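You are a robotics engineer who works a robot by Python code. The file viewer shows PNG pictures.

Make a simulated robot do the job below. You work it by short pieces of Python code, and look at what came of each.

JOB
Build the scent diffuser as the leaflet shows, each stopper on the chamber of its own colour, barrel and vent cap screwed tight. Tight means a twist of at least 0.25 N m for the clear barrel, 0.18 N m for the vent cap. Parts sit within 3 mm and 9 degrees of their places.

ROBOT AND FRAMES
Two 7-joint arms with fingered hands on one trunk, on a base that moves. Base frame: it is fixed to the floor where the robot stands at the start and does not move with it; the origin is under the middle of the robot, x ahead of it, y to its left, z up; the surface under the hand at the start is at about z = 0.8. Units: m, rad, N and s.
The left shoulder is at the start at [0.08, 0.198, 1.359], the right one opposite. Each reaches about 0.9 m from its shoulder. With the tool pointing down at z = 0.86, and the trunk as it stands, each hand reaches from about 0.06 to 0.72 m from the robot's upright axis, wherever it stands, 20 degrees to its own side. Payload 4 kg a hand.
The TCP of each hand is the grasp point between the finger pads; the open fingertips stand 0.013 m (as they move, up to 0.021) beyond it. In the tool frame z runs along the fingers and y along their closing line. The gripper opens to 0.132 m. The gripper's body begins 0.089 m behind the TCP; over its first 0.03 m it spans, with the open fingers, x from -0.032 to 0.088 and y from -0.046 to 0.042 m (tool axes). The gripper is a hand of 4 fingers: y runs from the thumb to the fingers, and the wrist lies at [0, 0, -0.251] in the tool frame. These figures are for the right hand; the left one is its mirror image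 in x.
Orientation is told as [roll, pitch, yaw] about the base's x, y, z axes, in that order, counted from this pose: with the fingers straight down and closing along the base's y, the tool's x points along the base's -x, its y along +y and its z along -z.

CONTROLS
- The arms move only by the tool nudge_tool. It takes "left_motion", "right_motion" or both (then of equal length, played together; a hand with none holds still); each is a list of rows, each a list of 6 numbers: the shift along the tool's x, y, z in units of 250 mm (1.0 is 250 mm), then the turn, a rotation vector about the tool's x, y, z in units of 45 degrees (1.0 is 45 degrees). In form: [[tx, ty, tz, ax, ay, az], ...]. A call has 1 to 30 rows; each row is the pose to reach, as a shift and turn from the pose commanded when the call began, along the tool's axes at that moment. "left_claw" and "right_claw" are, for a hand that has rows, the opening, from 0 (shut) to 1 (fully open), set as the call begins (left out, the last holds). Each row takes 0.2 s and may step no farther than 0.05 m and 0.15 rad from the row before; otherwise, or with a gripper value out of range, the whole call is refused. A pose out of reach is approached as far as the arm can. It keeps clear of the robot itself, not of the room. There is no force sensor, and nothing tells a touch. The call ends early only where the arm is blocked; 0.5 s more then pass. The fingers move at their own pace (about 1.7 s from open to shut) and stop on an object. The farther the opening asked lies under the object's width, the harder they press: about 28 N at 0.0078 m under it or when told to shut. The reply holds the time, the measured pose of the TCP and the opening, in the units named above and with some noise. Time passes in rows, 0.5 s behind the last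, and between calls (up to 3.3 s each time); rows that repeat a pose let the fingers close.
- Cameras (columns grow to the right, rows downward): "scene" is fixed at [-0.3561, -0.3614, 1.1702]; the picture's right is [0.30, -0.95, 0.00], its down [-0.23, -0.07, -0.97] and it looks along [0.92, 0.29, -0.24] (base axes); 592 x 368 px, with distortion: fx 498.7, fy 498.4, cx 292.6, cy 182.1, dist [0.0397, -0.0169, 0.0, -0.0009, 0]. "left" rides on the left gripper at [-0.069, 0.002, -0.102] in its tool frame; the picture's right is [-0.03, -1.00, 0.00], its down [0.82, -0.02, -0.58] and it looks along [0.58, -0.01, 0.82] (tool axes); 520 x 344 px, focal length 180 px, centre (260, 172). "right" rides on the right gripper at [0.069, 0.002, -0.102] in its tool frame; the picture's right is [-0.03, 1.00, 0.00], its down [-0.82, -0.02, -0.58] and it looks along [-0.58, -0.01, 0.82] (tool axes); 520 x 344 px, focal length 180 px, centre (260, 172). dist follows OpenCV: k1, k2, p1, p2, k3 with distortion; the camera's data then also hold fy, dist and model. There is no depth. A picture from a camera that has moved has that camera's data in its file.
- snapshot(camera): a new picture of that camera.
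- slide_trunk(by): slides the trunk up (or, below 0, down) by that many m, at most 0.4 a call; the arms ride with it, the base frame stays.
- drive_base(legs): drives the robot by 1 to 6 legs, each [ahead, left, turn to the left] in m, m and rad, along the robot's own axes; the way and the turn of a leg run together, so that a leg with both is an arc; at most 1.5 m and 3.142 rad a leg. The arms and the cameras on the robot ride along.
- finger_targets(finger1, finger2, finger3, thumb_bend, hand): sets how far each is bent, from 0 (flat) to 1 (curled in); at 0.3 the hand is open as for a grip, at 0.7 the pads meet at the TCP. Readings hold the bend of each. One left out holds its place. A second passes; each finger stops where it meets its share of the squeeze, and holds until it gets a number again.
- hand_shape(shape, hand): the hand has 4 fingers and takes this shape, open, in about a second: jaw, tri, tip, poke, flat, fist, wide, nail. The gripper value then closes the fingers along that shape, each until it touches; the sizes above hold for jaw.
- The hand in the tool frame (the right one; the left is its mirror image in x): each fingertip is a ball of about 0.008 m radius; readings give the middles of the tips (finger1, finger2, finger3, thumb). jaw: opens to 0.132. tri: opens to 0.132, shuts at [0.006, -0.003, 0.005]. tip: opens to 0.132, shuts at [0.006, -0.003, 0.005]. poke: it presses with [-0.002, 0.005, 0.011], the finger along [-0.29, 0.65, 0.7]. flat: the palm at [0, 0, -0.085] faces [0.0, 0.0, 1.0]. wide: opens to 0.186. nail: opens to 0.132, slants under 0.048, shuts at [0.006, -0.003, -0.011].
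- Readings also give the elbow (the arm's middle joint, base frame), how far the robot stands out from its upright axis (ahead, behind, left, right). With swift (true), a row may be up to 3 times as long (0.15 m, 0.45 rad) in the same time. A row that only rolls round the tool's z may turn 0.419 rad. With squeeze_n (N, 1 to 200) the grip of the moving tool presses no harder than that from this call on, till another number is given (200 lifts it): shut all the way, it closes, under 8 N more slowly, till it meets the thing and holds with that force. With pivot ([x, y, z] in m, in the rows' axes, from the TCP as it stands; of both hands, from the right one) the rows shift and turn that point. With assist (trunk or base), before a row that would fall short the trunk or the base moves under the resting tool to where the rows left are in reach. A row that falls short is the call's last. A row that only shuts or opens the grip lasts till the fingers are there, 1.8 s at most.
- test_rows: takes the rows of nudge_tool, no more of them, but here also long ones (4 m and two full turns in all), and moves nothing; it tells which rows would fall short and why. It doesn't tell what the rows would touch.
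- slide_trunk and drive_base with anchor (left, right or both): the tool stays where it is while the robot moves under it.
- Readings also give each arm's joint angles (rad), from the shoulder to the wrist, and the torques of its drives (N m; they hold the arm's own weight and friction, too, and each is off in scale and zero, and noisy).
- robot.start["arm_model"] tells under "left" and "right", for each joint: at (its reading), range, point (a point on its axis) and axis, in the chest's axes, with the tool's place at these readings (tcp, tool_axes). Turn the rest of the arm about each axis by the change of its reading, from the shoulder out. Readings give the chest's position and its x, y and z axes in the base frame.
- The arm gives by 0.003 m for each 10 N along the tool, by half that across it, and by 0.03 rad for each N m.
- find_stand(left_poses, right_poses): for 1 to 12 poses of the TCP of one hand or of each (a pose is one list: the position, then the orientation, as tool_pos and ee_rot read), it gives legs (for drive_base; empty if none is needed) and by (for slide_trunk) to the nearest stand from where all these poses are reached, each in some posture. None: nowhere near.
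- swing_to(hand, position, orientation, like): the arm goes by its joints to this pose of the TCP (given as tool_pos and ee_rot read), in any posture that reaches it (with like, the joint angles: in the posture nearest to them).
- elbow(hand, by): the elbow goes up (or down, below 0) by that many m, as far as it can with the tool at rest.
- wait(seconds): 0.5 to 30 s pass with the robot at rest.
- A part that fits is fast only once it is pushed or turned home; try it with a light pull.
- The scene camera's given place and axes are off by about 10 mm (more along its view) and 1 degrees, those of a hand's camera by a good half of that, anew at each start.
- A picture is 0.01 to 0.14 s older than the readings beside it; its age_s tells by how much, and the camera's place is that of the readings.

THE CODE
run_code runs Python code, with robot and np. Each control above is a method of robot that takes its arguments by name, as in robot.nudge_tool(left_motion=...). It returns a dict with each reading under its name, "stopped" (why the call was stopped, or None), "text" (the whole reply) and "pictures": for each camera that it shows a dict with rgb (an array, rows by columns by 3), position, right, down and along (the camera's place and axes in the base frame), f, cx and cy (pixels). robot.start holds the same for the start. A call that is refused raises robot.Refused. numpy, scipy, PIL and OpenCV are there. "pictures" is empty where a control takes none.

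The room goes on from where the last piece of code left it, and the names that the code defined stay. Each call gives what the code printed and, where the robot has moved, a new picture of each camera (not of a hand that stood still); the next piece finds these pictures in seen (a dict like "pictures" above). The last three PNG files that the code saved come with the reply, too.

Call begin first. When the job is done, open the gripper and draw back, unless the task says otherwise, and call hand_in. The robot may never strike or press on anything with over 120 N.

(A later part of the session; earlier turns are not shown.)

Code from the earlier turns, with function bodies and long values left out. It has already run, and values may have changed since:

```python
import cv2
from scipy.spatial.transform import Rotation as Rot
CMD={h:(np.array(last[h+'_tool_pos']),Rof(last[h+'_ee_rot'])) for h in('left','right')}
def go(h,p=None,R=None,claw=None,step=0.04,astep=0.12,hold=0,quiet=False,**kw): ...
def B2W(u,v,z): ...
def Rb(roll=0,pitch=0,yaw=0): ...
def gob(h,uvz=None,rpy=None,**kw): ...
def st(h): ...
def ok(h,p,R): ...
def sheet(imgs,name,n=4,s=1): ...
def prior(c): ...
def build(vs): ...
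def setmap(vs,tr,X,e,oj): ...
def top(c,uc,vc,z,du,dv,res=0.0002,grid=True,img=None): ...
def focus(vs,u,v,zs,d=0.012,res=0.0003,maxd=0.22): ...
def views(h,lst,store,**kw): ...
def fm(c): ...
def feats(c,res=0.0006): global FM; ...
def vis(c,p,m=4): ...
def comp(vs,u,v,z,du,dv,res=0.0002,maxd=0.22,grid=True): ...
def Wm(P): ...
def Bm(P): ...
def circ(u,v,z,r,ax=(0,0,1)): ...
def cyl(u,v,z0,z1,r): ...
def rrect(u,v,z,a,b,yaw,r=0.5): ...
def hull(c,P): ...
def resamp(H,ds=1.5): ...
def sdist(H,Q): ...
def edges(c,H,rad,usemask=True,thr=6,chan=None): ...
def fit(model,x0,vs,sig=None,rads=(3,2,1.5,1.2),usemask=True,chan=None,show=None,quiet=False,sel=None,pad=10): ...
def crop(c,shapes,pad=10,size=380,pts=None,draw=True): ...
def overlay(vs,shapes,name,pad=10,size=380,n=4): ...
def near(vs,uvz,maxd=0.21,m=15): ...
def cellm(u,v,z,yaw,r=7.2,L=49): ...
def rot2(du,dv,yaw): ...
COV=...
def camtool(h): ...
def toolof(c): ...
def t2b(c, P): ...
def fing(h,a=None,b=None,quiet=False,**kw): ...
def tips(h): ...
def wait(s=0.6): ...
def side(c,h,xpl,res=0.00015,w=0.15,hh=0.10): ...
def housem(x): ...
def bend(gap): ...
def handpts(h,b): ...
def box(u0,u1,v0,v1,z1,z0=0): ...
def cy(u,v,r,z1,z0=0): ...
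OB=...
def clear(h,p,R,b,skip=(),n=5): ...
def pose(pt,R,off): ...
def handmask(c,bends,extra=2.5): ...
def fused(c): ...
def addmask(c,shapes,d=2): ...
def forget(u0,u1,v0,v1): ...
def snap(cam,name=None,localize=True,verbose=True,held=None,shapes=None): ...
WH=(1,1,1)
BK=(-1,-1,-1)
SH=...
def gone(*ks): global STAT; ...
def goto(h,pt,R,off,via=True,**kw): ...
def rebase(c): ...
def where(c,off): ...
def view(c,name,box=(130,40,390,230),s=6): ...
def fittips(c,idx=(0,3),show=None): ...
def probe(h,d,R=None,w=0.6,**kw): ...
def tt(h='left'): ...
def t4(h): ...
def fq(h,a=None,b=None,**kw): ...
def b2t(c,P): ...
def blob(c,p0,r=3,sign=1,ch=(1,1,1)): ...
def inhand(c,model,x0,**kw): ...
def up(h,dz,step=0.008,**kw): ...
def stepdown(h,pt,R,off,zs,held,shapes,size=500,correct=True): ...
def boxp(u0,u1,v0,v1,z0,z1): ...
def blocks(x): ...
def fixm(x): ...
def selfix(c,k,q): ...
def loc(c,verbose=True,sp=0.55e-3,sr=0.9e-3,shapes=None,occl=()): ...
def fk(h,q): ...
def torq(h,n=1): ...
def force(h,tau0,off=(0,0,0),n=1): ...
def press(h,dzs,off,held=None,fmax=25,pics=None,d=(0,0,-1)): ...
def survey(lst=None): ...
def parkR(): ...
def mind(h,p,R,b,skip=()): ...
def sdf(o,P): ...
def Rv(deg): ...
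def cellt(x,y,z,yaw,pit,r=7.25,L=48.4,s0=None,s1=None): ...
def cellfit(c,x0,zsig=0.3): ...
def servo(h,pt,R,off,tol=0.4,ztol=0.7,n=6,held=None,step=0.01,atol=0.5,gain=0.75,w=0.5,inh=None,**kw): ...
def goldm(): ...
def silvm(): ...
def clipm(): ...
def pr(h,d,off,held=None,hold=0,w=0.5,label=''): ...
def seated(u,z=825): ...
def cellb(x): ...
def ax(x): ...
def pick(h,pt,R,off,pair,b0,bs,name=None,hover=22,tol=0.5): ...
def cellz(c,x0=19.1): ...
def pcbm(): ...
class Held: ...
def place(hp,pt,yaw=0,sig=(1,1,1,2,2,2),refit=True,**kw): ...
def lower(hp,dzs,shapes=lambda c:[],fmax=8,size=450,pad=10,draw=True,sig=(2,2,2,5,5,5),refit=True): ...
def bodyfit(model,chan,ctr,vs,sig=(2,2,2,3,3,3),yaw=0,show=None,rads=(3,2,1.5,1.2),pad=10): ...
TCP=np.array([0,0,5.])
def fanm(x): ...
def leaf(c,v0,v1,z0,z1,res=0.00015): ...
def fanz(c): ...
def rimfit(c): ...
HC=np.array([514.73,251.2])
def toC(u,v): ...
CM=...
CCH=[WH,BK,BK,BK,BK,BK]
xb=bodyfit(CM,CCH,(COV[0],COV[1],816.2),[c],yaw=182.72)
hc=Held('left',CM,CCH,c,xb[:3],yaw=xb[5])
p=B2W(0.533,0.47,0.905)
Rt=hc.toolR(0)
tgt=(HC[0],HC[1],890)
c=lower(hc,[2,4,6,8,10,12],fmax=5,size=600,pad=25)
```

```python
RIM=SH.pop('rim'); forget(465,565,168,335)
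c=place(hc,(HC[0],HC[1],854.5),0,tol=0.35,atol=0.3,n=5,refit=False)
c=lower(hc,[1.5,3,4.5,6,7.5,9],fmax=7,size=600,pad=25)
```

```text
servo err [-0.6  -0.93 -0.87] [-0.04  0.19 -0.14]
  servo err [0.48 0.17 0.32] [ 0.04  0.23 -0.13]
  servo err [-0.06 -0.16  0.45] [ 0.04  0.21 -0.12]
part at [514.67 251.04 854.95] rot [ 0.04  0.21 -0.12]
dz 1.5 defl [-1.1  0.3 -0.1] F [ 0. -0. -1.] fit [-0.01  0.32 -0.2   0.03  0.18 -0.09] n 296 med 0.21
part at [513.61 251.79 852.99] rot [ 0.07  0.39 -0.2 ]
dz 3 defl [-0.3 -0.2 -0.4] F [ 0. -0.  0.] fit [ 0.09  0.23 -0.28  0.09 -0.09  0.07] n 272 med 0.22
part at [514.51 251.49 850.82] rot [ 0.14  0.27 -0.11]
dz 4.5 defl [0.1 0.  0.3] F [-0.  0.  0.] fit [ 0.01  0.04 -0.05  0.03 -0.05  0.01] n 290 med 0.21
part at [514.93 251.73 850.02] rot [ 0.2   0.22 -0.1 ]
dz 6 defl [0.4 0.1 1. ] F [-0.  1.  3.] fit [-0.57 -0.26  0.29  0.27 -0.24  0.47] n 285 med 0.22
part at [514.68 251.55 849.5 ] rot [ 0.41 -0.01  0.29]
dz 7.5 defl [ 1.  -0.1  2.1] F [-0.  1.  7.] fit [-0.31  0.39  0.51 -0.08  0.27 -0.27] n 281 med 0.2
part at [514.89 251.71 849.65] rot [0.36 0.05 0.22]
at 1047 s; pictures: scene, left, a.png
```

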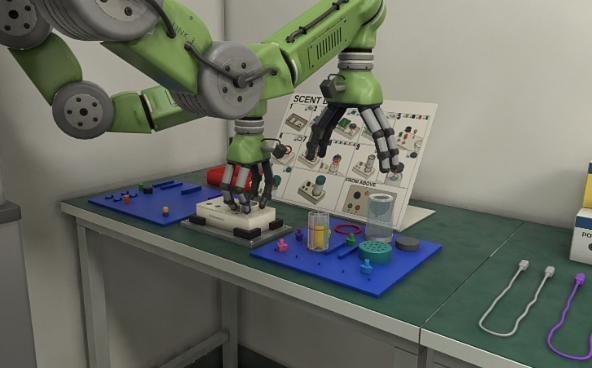

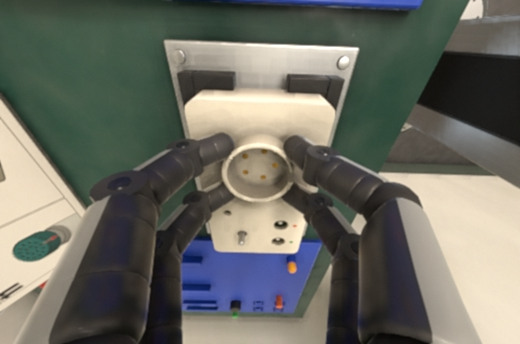

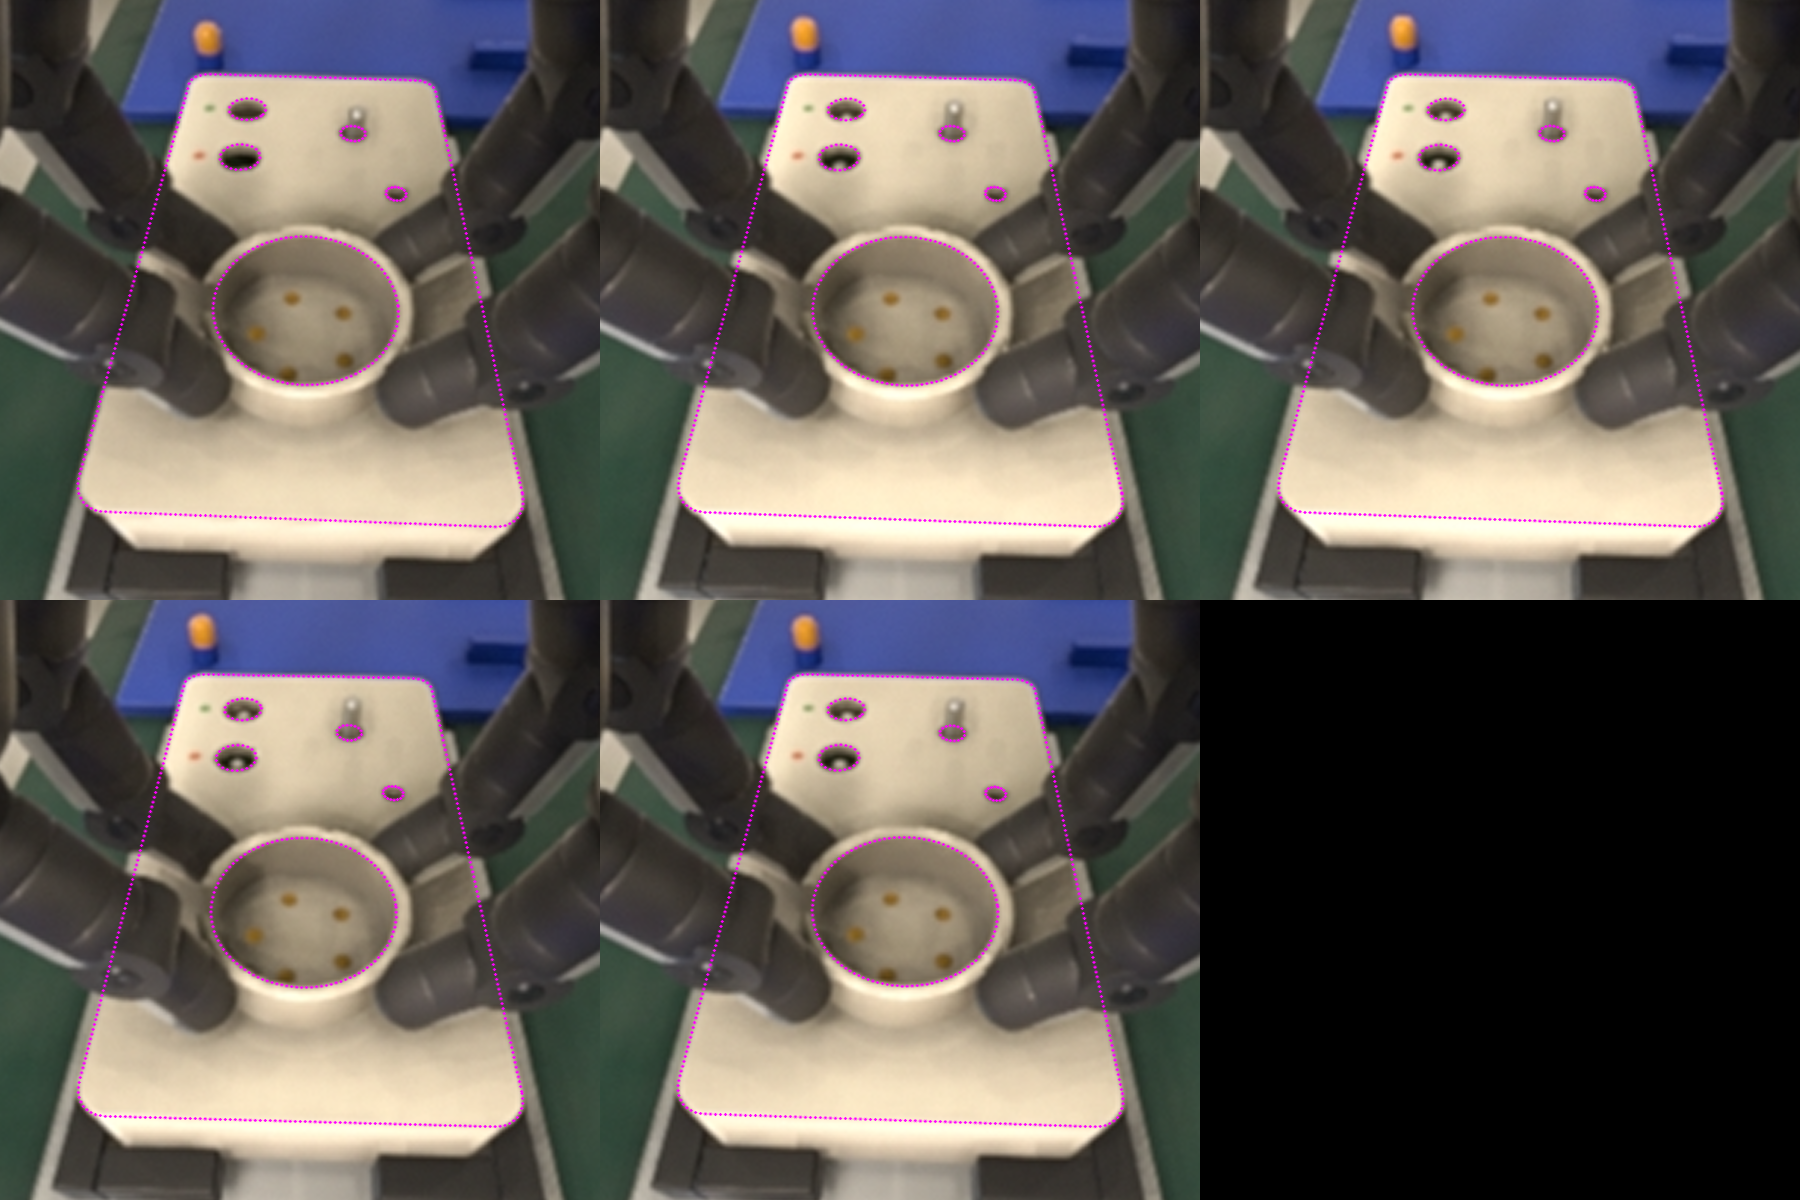

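```python
up('left',2,0.002)
fq('left',0.595,0.595); fq('left',0.57,0.57)
up('left',15,0.004); up('left',20,0.01)
for k in ('ring','p1','p2','p3','p4','gold','neg','clip1','clip2','motor','cells','pcb','pot','stems'): OB.pop(k,None)
OB['cov']=box(470.5,559,173,329.5,849); OB['collar']=cy(514.8,215.3,23,862.5)
R=Rb(0,0,180)
gob('left',(0.50,0.255,0.90),(0,0,225),quiet=True); gob('left',(0.5148,0.258,0.90),(0,0,180),quiet=True); wait(0.5)
c=snap('left'); xb=bodyfit(CM[:3]+CM[4:],CCH[:3]+CCH[4:],(514.8,251.4,849.4),[c],show='a.png')
for b in (0.62,0.66,0.69,0.705): fq('left',b,b)
for v in (255,258,262): print(v,clear('left',*pose((514.8,v,857),R,TCP),[0.7]*4,skip=('cov','wN','wF','wL','wR'),n=3))
```

```text
[0.59, 0.6, 0.59, 0.59] [[-18.3, 25.5, 5.6], [18.2, 23.8, 6.2], [17.7, -25.7, 5.9], [-19.7, -26.9, 5.8]] gaps near 36.4 far 33.5
    [0.57, 0.56, 0.56, 0.56] [[-17.9, 28.8, 4.9], [18.0, 31.1, 5.2], [18.3, -31.3, 5.8], [-18.8, -31.1, 4.8]] gaps near 43.9 far 46.4
loc left pts 45 / 59 edges 292 / 397 shift [-0.7  0.9  0.1] [ 0.2 -0.3  0.2]
fit [515.13 250.64 850.62  -0.28  -0.12   0.15] n 313 med 0.22
    [0.62, 0.62, 0.62, 0.62] [[-17.7, 21.4, 5.6], [17.5, 22.5, 5.5], [18.2, -21.8, 4.8], [-19.5, -21.1, 4.7]] gaps near 26.5 far 28.3
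    [0.66, 0.66, 0.65, 0.66] [[-17.6, 14.6, 5.2], [17.7, 14.7, 5.5], [17.8, -15.4, 5.6], [-18.8, -15.3, 4.7]] gaps near 13.9 far 14.1
    [0.69, 0.69, 0.69, 0.69] [[-18.0, 10.0, 5.1], [18.1, 10.0, 4.3], [18.2, -10.3, 6.1], [-18.5, -9.6, 4.7]] gaps near 3.6 far 4.4
    [0.7, 0.7, 0.7, 0.7] [[-18.6, 7.9, 4.9], [17.9, 8.8, 5.1], [18.0, -8.2, 5.5], [-19.6, -7.8, 4.5]] gaps near -0.3 far 1.0
clear [(-1.1, 'collar', 'f2d'), (8.5, 'shaft', 'f3m'), (30.8, 'fixN', 'thd')]
255 [(-1.1, 'collar', 'f2d'), (8.5, 'shaft', 'f3m'), (30.8, 'fixN', 'thd'), (31.1, 'fixF', 'f2d'), (31.7, 'floor', 'f1nail'), (37.7, 'mat', 'f1nail'), (58.3, 'fixL', 'f3m'), (64.4, 'fixR', 'f2m'), (123.1, 'purple', 'f2p'), (129.9, 'led', 'thp'), (132.8, 'pink', 'f1p'), (150.0, 'cart', 'f2p'), (153.4, 'rail2', 'f3m'), (159.9, 'yellow', 'f2p'), (215.1, 'sgreen', 'f2p'), (227.2, 'barrel', 'f2p'), (236.2, 'rail1', 'f3p'), (242.7, 'bin', 'f3p'), (254.6, 'cap', 'f2p'), (267.2, 'orange', 'thp'), (294.2, 'blue', 'f1p'), (299.5, 'knob', 'f3p'), (301.8, 'pad', 'f2p'), (334.3, 'green', 'f3p'), (417.0, 'wall', 'thp')]
clear [(0.8, 'collar', 'f1d'), (6.2, 'shaft', 'f3m'), (30.8, 'fixN', 'thd')]
258 [(0.8, 'collar', 'f1d'), (6.2, 'shaft', 'f3m'), (30.8, 'fixN', 'thd'), (31.1, 'fixF', 'f2d'), (31.7, 'floor', 'f1nail'), (37.7, 'mat', 'f1nail'), (56.1, 'fixL', 'f3m'), (66.8, 'fixR', 'f2m'), (125.7, 'purple', 'f2p'), (127.5, 'led', 'thp'), (135.3, 'pink', 'f1p'), (150.9, 'rail2', 'f3m'), (153.0, 'cart', 'f2p'), (162.5, 'yellow', 'f2p'), (217.9, 'sgreen', 'f2p'), (230.0, 'barrel', 'f2p'), (233.5, 'rail1', 'f3p'), (241.1, 'bin', 'f3p'), (257.5, 'cap', 'f2p'), (264.4, 'orange', 'thp'), (296.6, 'knob', 'f3p'), (297.1, 'blue', 'f1p'), (304.6, 'pad', 'f2p'), (331.4, 'green', 'f3p'), (414.0, 'wall', 'thp')]
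clear [(3.1, 'collar', 'f1m'), (3.6, 'shaft', 'f3m'), (30.8, 'fixN', 'thd')]
262 [(3.1, 'collar', 'f1m'), (3.6, 'shaft', 'f3m'), (30.8, 'fixN', 'thd'), (31.1, 'fixF', 'f2d'), (31.7, 'floor', 'f1nail'), (37.7, 'mat', 'f1nail'), (53.2, 'fixL', 'f3m'), (70.1, 'fixR', 'f2m'), (124.3, 'led', 'thp'), (129.1, 'purple', 'f2p'), (138.7, 'pink', 'f1p'), (147.6, 'rail2', 'f3m'), (156.9, 'cart', 'f2p'), (166.0, 'yellow', 'f2p'), (221.6, 'sgreen', 'f2p'), (229.9, 'rail1', 'f3p'), (233.7, 'barrel', 'f2p'), (239.0, 'bin', 'f3p'), (260.5, 'orange', 'thp'), (261.3, 'cap', 'f2p'), (292.8, 'knob', 'f3p'), (301.0, 'blue', 'f1p'), (308.3, 'pad', 'f2p'), (327.5, 'green', 'f3p'), (410.0, 'wall', 'thp')]
at 1060 s; pictures: scene, left, a.png
```

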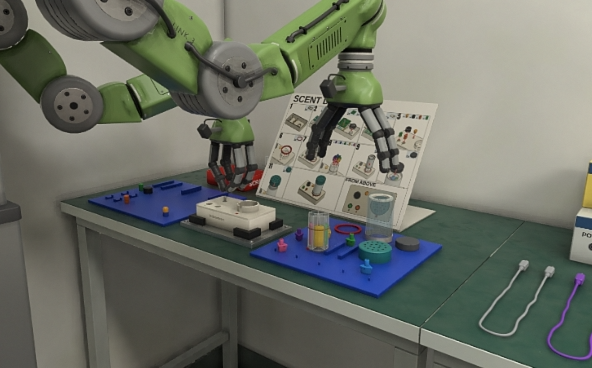

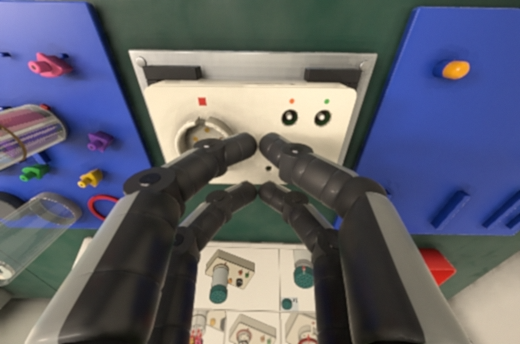

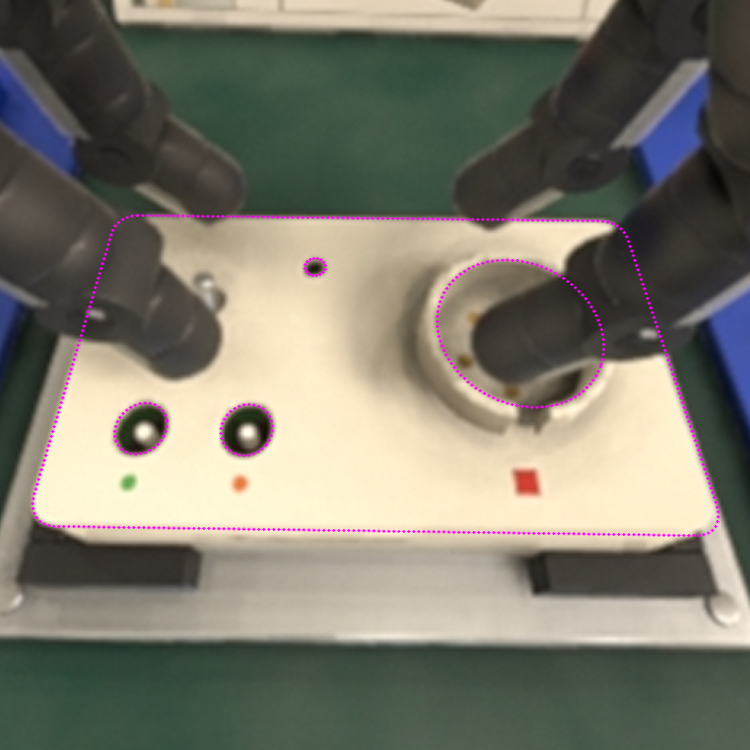

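```python
c=servo('left',(514.8,262,866),R,TCP,tol=0.8,ztol=1,n=3)
c=press('left',[4,6,8,10,12,14,16,18,20],TCP,fmax=24,pics=lambda c:[P+[514.8,251.2,849] for P in CM[:3]])
```

```text
servo err [0.57 0.66 1.09] [-0.08  0.11  0.08]
  servo err [ 0.08  0.54 -0.5 ] [-0.09  0.12  0.11]
dz 4 pt [514.6 261.3 861. ] defl [-0.3 -1.  -0.8] F [0. 0. 0.] tips [[8.0, 5.0], [9.0, 5.0], [-8.0, 6.0], [-8.0, 4.0]]
dz 6 pt [515.2 261.8 859.4] defl [ 0.3 -0.4 -0.4] F [-0.  0.  3.] tips [[8.0, 5.0], [9.0, 5.0], [-8.0, 5.0], [-8.0, 5.0]]
dz 8 pt [515.  261.8 859.3] defl [ 0.2 -0.4  1.6] F [-0.  0.  7.] tips [[8.0, 5.0], [9.0, 5.0], [-8.0, 5.0], [-8.0, 5.0]]
dz 10 pt [515.4 262.  859.6] defl [ 0.5 -0.2  3.8] F [-2.  2. 11.] tips [[8.0, 5.0], [9.0, 5.0], [-7.0, 5.0], [-8.0, 5.0]]
dz 12 pt [515.5 263.5 859.8] defl [0.7 1.2 6.1] F [-2.  6. 16.] tips [[8.0, 5.0], [9.0, 5.0], [-7.0, 5.0], [-8.0, 6.0]]
dz 14 pt [516.1 263.6 859.6] defl [1.3 1.3 7.8] F [-3.  7. 21.] tips [[8.0, 5.0], [9.0, 5.0], [-7.0, 5.0], [-8.0, 6.0]]
dz 16 pt [516.2 262.8 859.7] defl [ 1.4  0.5 10. ] F [-4. 10. 27.] tips [[8.0, 5.0], [9.0, 5.0], [-7.0, 5.0], [-8.0, 6.0]]
at 1072 s; pictures: scene, left, a.png
```

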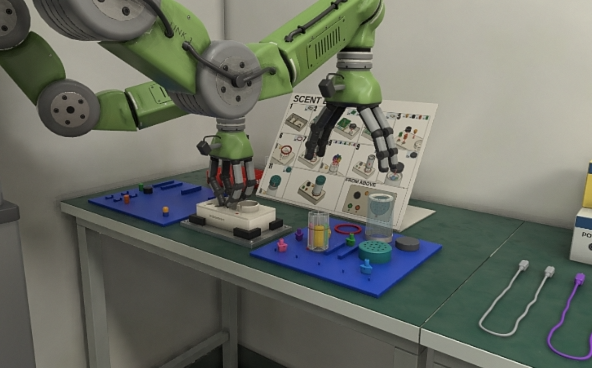

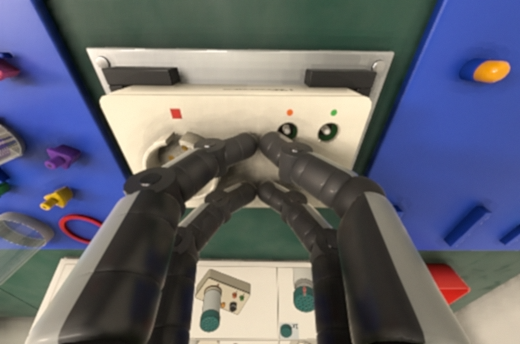

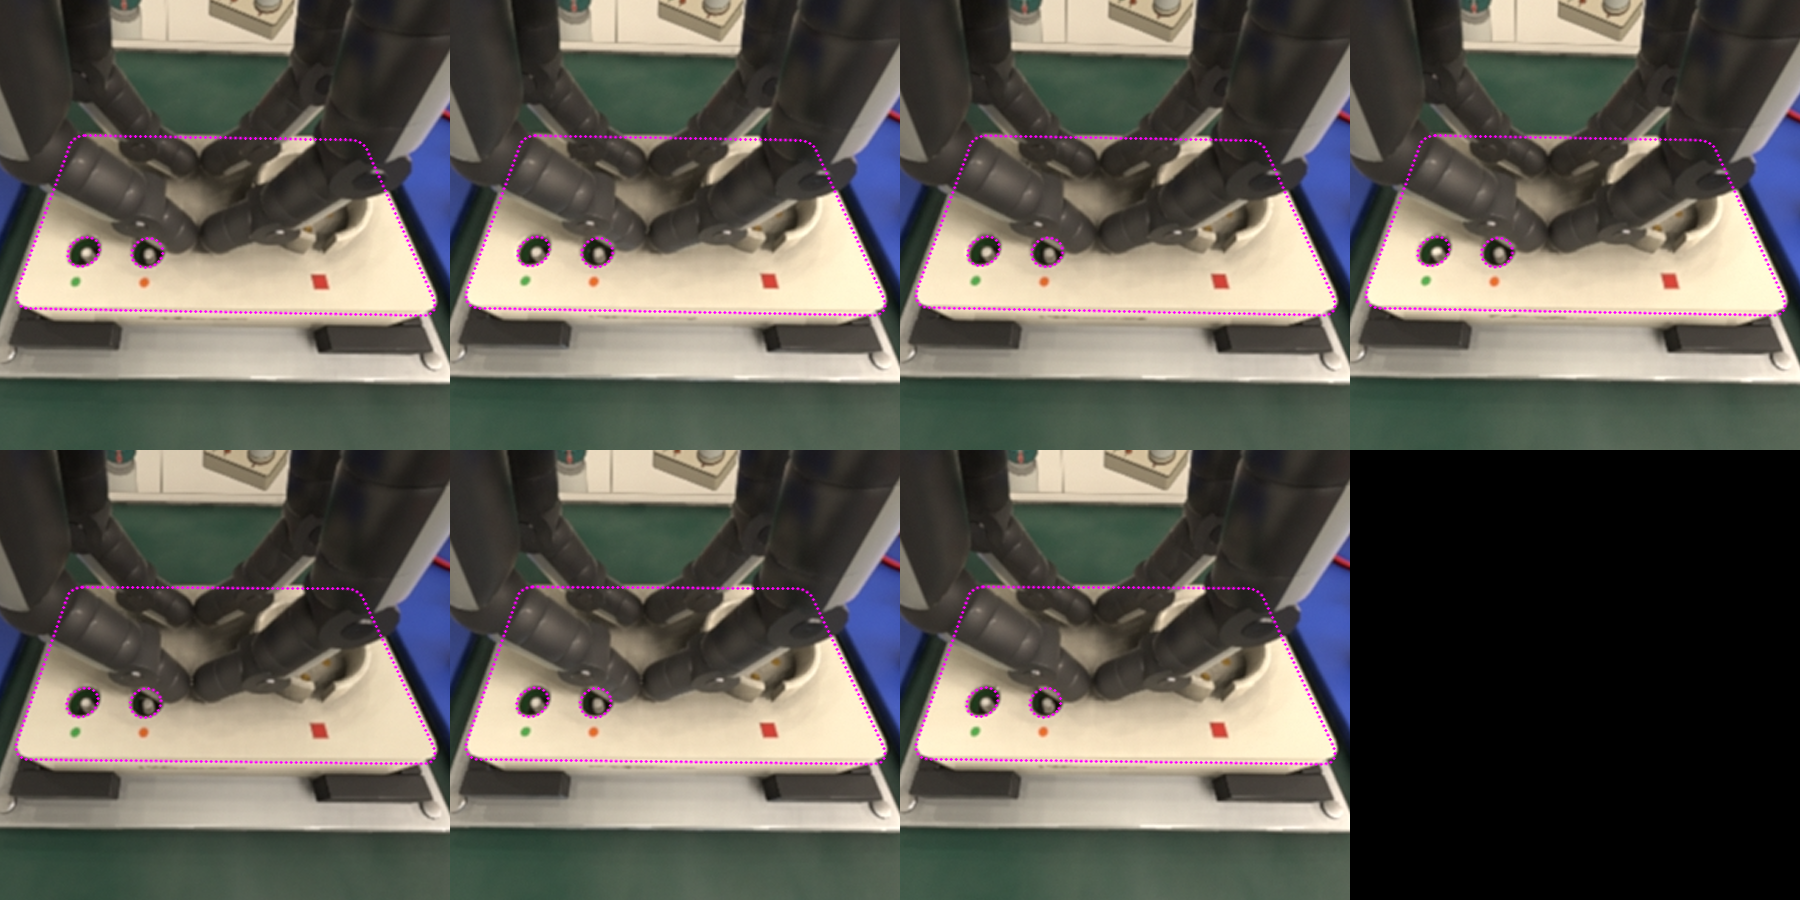

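```python
up('left',16,0.004); up('left',50,0.015)
gob('left',(0.52,0.50,0.95),(0,0,180),quiet=True); fing('left',0.3,0.3,quiet=True)
V6=[]; gob('right',(0.53,0.15,0.97),(0,0,0),quiet=True)
views('right',[((0.55,0.25,0.91),(0,10,0)),((0.53,0.29,0.91),(0,0,90)),((0.50,0.26,0.91),(0,0,170)),((0.52,0.23,0.93),(0,0,80)),((0.49,0.25,0.915),(0,0,0))],V6,verbose=False)
CM2=[rrect(0,0,0,88.2,156.2,0,6.5)]+CM[1:3]+CM[4:]; CCH2=[WH,BK,BK,BK,BK]
xb=bodyfit(CM2[1:],CCH2[1:],(514.8,251.4,849.4),V6,show='a.png')
for p,R_ in [((0.445,0.25,0.86),(0,-35,0)),((0.445,0.25,0.85),(0,-45,0)),((0.44,0.25,0.87),(0,-25,0))]: print(p,R_,ok('right',B2W(*p),Rb(*R_)),mind('right',B2W(*p),Rb(*R_),[0.3]*4))
print(Bm(V6[0]['position']),Bm(V6[4]['position']))
```

```text
right uvz [0.4879 0.2499 0.9114] rpy [-0.2 -0.   0.1] w 0.1334 err mm [-2.1 -0.1 -3.6] deg [-0.2 -0.   0.1] q [-0.61  0.07  0.32  1.59  2.06  2.62  1.09]
fit [515.11 250.61 849.95  -0.95   0.06   0.3 ] n 788 med 0.21
(0.445, 0.25, 0.86) (0, -35, 0) True (10.9, 'cov', 'f2d')
(0.445, 0.25, 0.85) (0, -45, 0) True (5.8, 'cov', 'f3d')
(0.44, 0.25, 0.87) (0, -25, 0) True (18.9, 'cov', 'f2d')
[ 497.0469  255.8074 1018.7868] [ 418.3443  256.5982 1013.398 ]
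at 1098 s; pictures: scene, right, left, a.png
```

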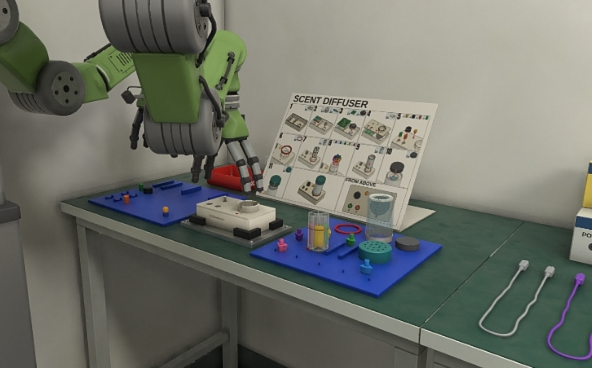

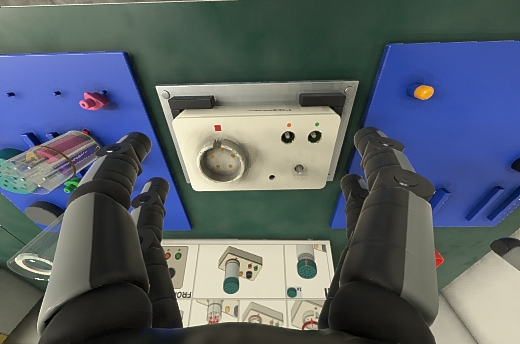

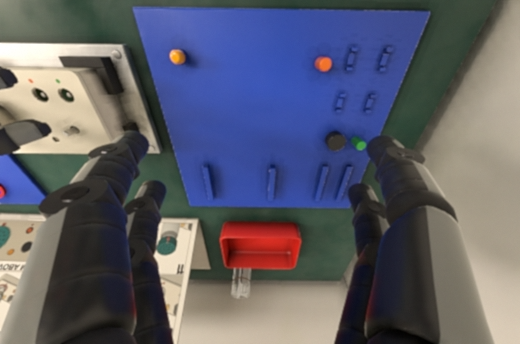

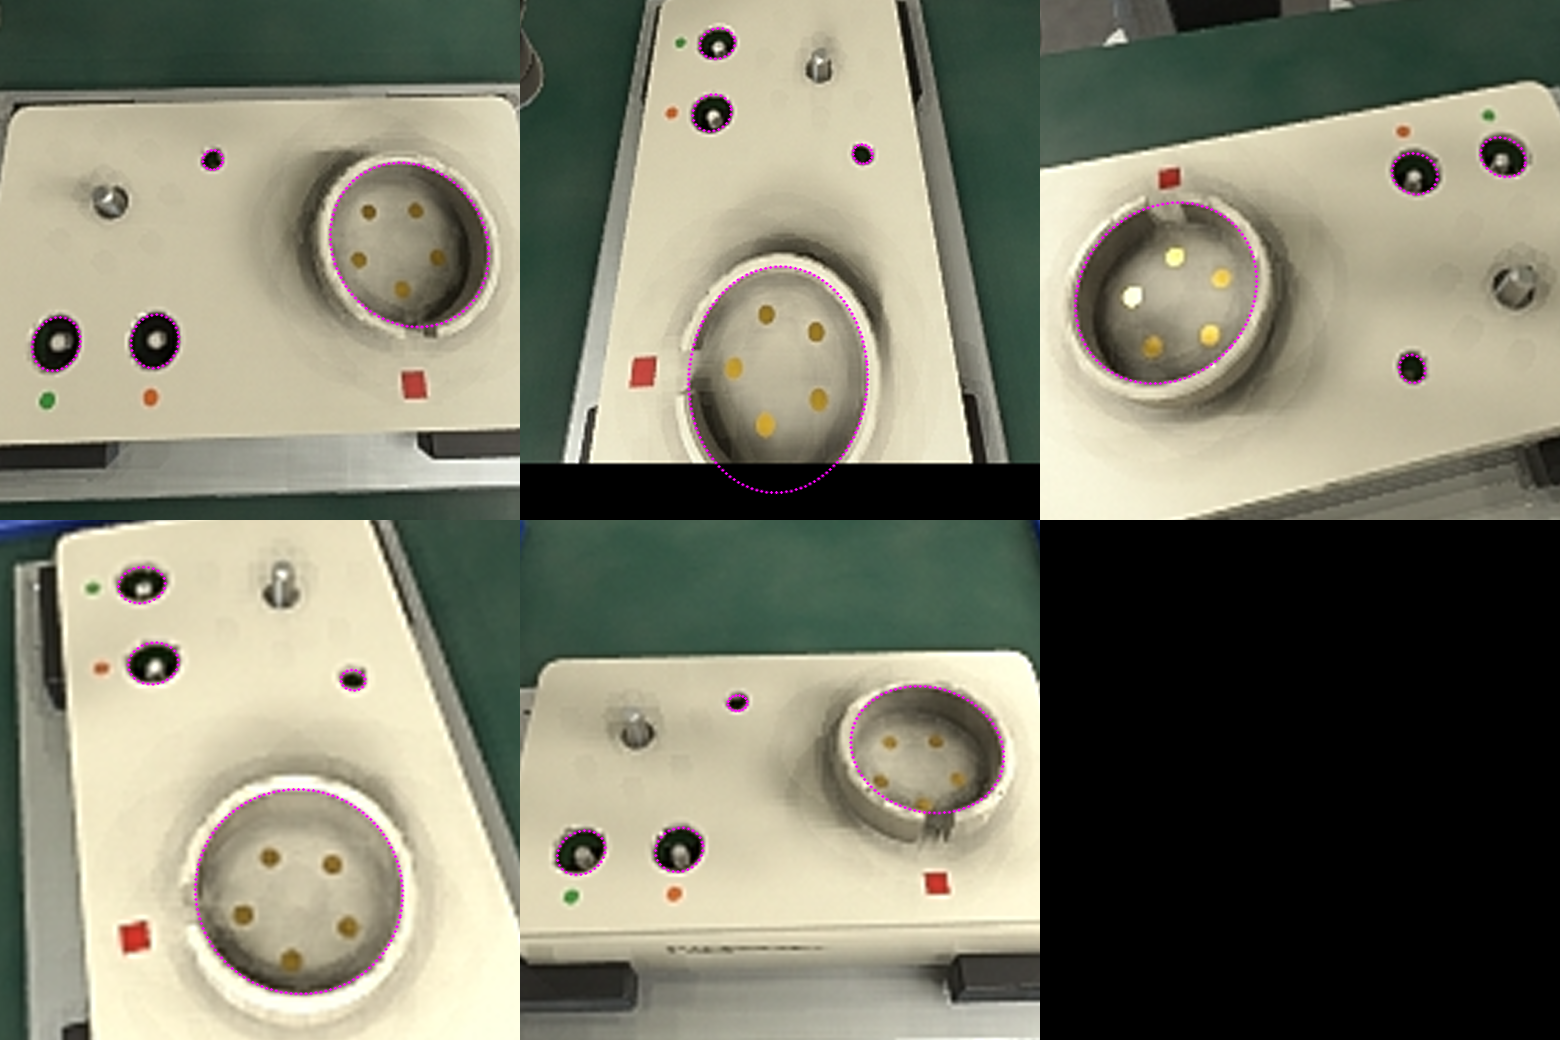

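```python
V7=[]
views('right',[((0.43,0.25,0.88),(0,-25,0)),((0.435,0.25,0.858),(0,-45,0))],V7,verbose=True)
view(V7[1],'a.png',(150,110,370,230),8)
gob('right',(0.44,0.25,0.92),(0,-20,0),quiet=True)
def dotm(x): 
    P=[circ(0+11.5*np.cos(a),-36+11.5*np.sin(a),0,2.0) for a in np.radians(180+72*np.arange(5))]
    return P
CM3=[rrect(0,0,0,88.2,156.2,0,6.5),circ(-22,31,0,6.5),circ(-22,57,0,6.5),circ(26,16,0,3.0),circ(-35,31,0,2),circ(-35,57,0,2),rrect(-34,-36,0,5.5,5.5,0,0.3)]+dotm(0)
CCH3=[WH,BK,BK,BK,None,None,None]+[None]*5
xb=bodyfit(CM3[1:],CCH3[1:],(515,250.7,849.5),V6+V7,show='b.png')
```

```text
loc right pts 56 / 71 edges 268 / 338 shift [0.7 0.4 0.1] [-0.1  0.5  0.3]
loc right pts 19 / 23 edges 117 / 195 shift [0.9 0.1 0.8] [-1.   0.4 -0.1]
right uvz [0.4324 0.2496 0.854 ] rpy [  0.  -44.9  -0.1] w 0.1334 err mm [-2.6 -0.4 -4. ] deg [ 0.   0.1 -0.1] q [-1.16 -0.28 -0.01  1.91  1.95  1.57  2.33]
fit [515.19 250.76 850.4   -0.59   0.23   0.31] n 1224 med 0.27
at 1102 s; pictures: scene, right, a.png, b.png
```

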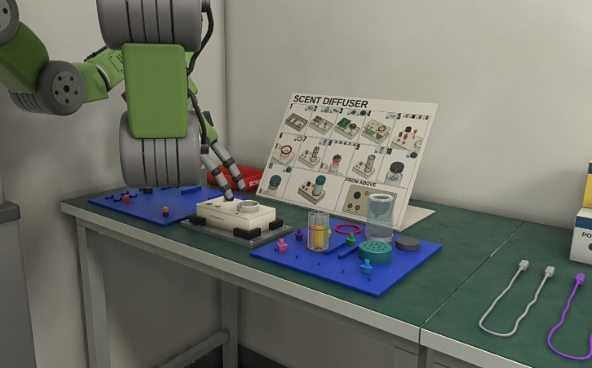

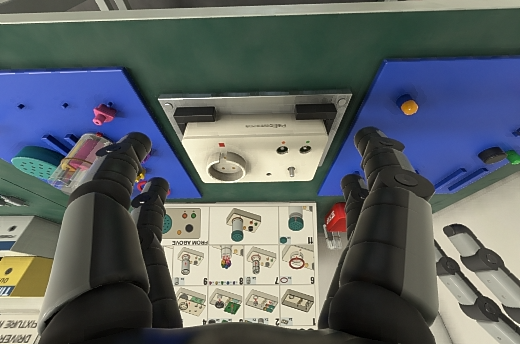

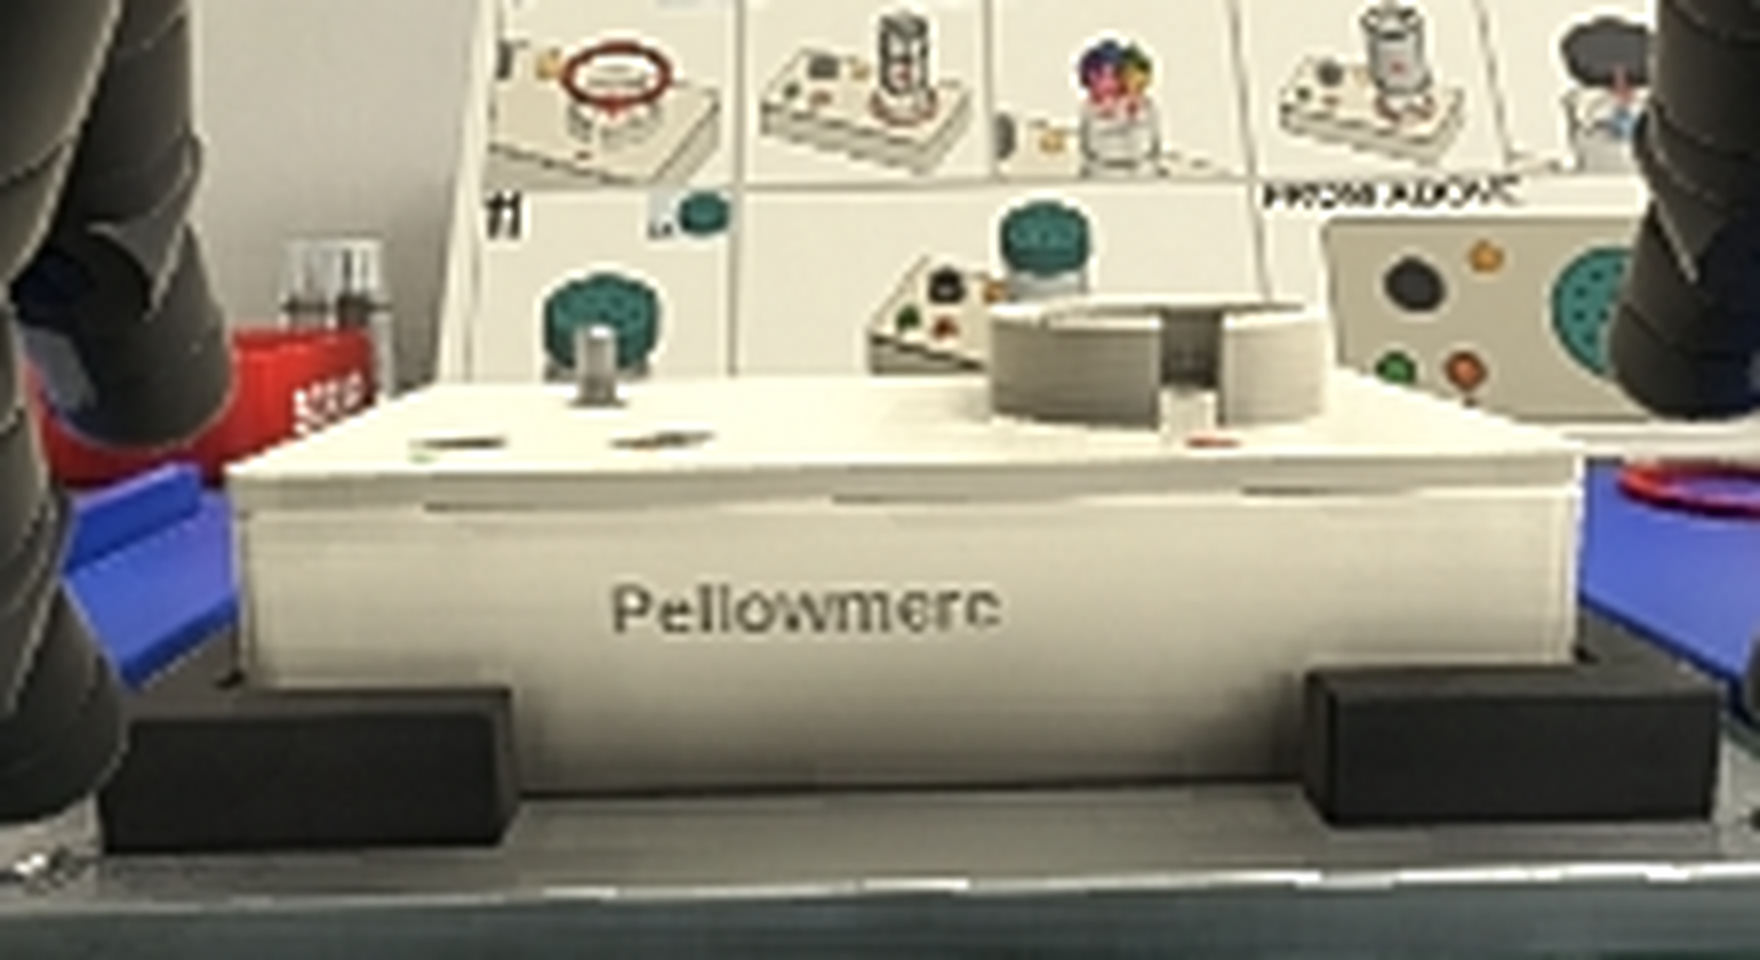

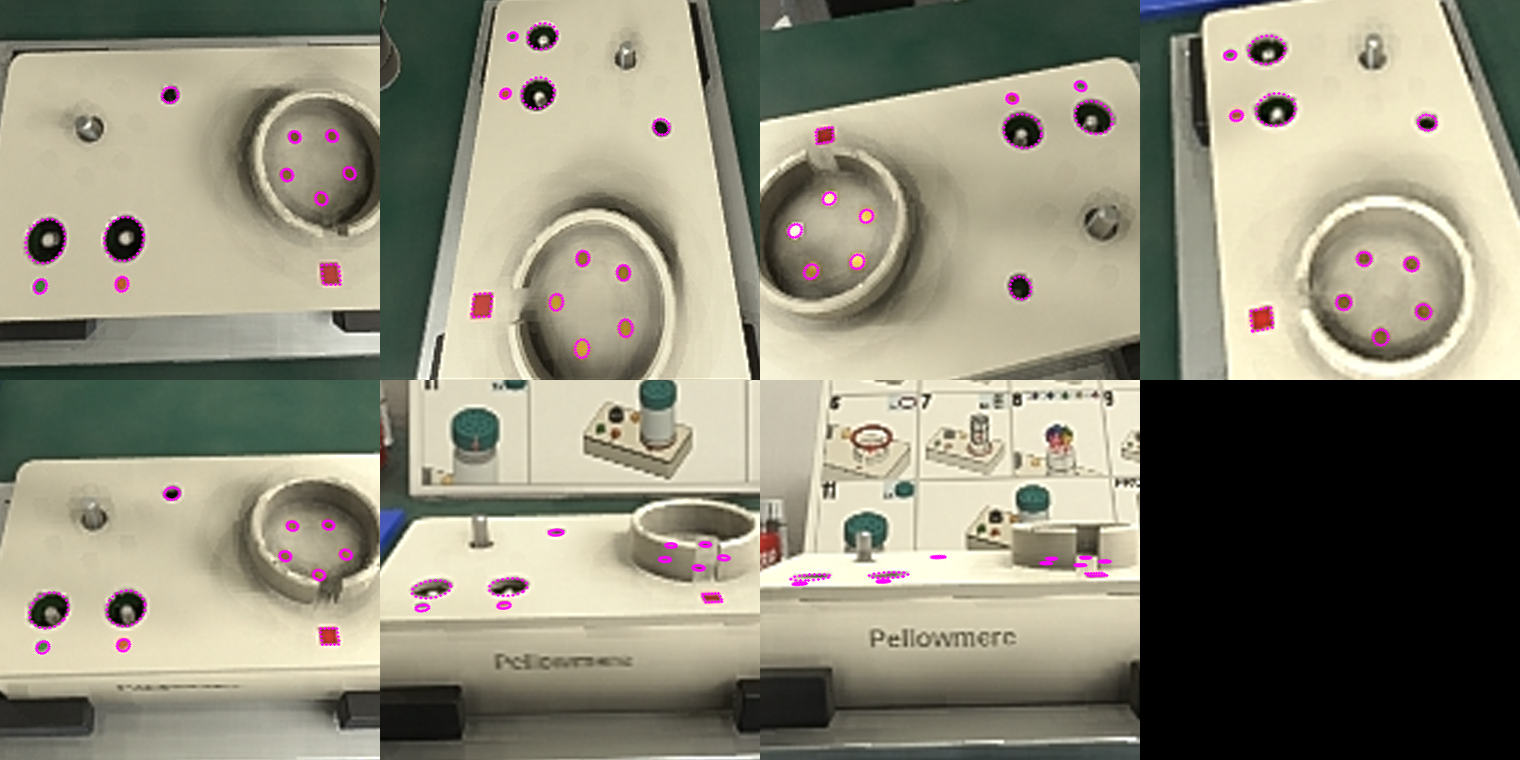

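```python
HC=np.array([515.15,250.7]); ZC=850.1; HY=0.3
def onC(x,y,z=0):
    a=np.radians(HY); return np.array([HC[0]+x*np.cos(a)-y*np.sin(a),HC[1]+x*np.sin(a)+y*np.cos(a),ZC+z])
def placeC(M): 
    Rr=Rot.from_euler('z',HY,degrees=True).as_matrix(); return [P@Rr.T+[HC[0],HC[1],ZC] for P in M]
OB['cov']=box(470.8,559.5,172.5,329,850); AX=onC(0,-36); OB['collar']=cy(AX[0],AX[1],23,863.5); print(AX)
R=Rb(0,0,0)
gob('right',(0.5153,0.2147,0.92),(0,0,0),quiet=True)
go('right',claw=47/132,hold=1,quiet=True); wait(1); t4('right')
c=servo('right',(AX[0],AX[1],878),R,TCP,tol=0.8,ztol=1.5,n=3)
c=servo('right',(AX[0],AX[1],861),R,TCP,tol=0.5,ztol=0.7,n=4,step=0.005); t4('right')
view(c,'a.png',(130,40,390,260),5)
```

```text
[515.3385 214.7005 850.1   ]
    [0.56, 0.56, 0.56, 0.55] [[17.7, 31.4, 5.2], [-17.7, 30.4, 4.8], [-18.1, -31.1, 4.2], [17.2, -32.4, 4.9]] gaps near 47.8 far 45.5
  servo err [-1.96  1.61 -4.02] [ 0.06 -0.09  0.05]
  servo err [-0.44 -1.04 -0.4 ] [ 0.08 -0.07  0.07]
  servo err [-0.05 -1.14  0.37] [ 0.09 -0.08  0.07]
  servo err [ 0.37 -1.15 -0.85] [ 0.13 -0.08  0.07]
  servo err [-0.53  0.44 -0.06] [ 0.11 -0.07  0.  ]
  servo err [1.02 0.25 0.39] [ 0.08 -0.06  0.02]
  servo err [-0.89 -0.21 -0.07] [ 0.13 -0.09  0.07]
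    [0.56, 0.56, 0.56, 0.55] [[17.7, 31.4, 5.2], [-17.7, 30.4, 4.8], [-18.1, -31.1, 4.2], [17.2, -32.4, 4.9]] gaps near 47.8 far 45.5
at 1117 s; pictures: scene, right, a.png
```

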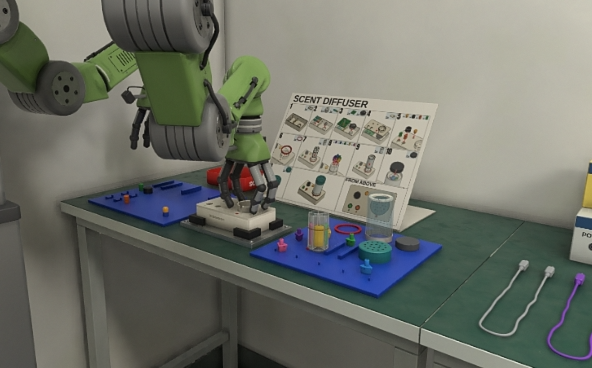

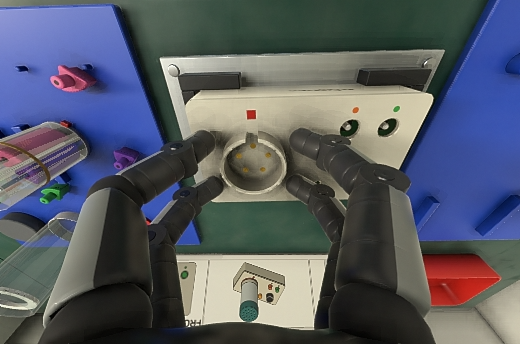

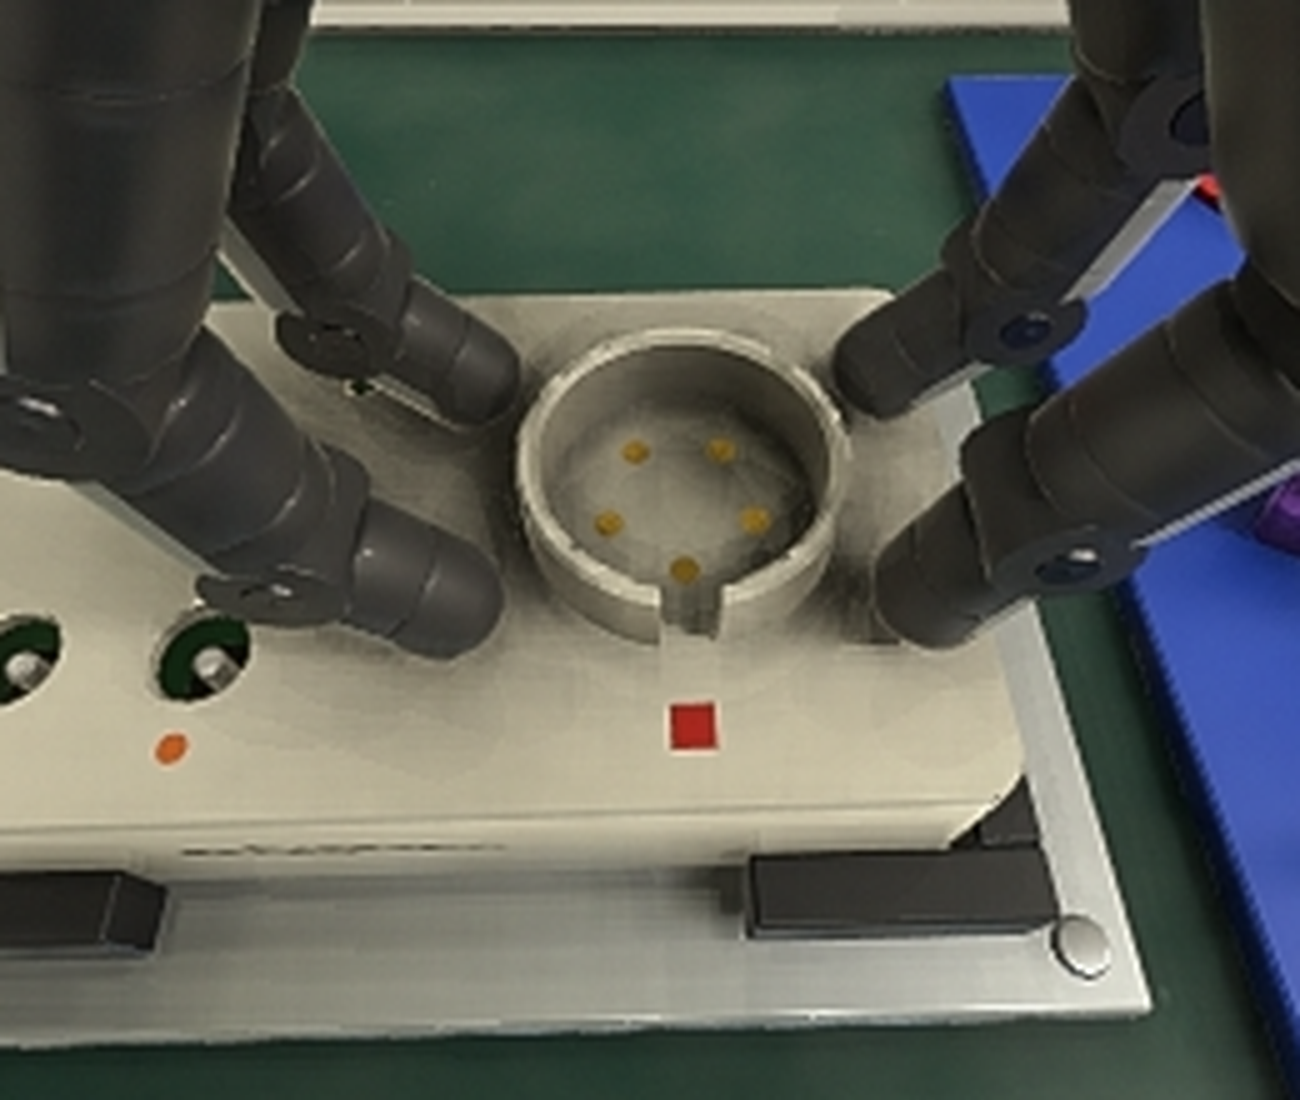

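```python
r=go('right',claw=26/132,hold=1,quiet=True,squeeze_n=15); t4('right'); wait(0.5); t4('right')
c0=snap('right',verbose=False); s0=snap('scene'); print(np.round(t2b(c0,c0['tips']),1))
tau0=torq('right',2); p0,R=CMD['right']; cs=[c0]; ss=[s0]
for dz in [1.5,3,4]:
    go('right',p0+[0,0,dz*1e-3],R,step=0.002,quiet=True); wait(0.5)
    c=snap('right',verbose=False); cs.append(c); ss.append(snap('scene'))
    print(dz,np.round(where(c,TCP),1),np.round(force('right',tau0,TCP),1)); t4('right')
    x=bodyfit(CM3[1:],CCH3[1:],(HC[0],HC[1],850+dz/2),[c],yaw=0.3,sig=(1,1,2,2,2,1))
    if x[2]>851.5: break
sheet([crop(c,[boxp(462,480,200,300,812,850)],size=800,pad=5,draw=False) for c in cs],'a.png',2)
sheet([cv2.resize(s['rgb'][185:245,185:295],None,fx=8,fy=8,interpolation=cv2.INTER_CUBIC) for s in ss],'b.png',2)
```

```text
[0.63, 0.61, 0.61, 0.61] [[17.7, 20.4, 4.6], [-17.8, 22.8, 5.1], [-18.0, -22.7, 5.3], [19.4, -21.2, 4.0]] gaps near 25.6 far 29.5
    [0.63, 0.61, 0.61, 0.61] [[17.7, 20.4, 4.6], [-17.8, 22.8, 5.1], [-18.0, -22.7, 5.3], [19.4, -21.2, 4.0]] gaps near 25.6 far 29.5
[[496.5 235.  860.9]
 [532.  237.4 860.5]
 [532.3 191.9 860.2]
 [494.9 193.4 861.4]]
1.5 [514.4 214.8 862.2] [ 0.7  1.1 -2.7]
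    [0.63, 0.61, 0.61, 0.61] [[17.7, 20.4, 4.6], [-17.8, 22.8, 5.1], [-18.0, -22.7, 5.3], [19.4, -21.2, 4.0]] gaps near 25.6 far 29.5
fit [515.13 251.23 851.67  -1.26   1.03   0.19] n 194 med 0.26
at 1120 s; pictures: scene, right, a.png, b.png
```

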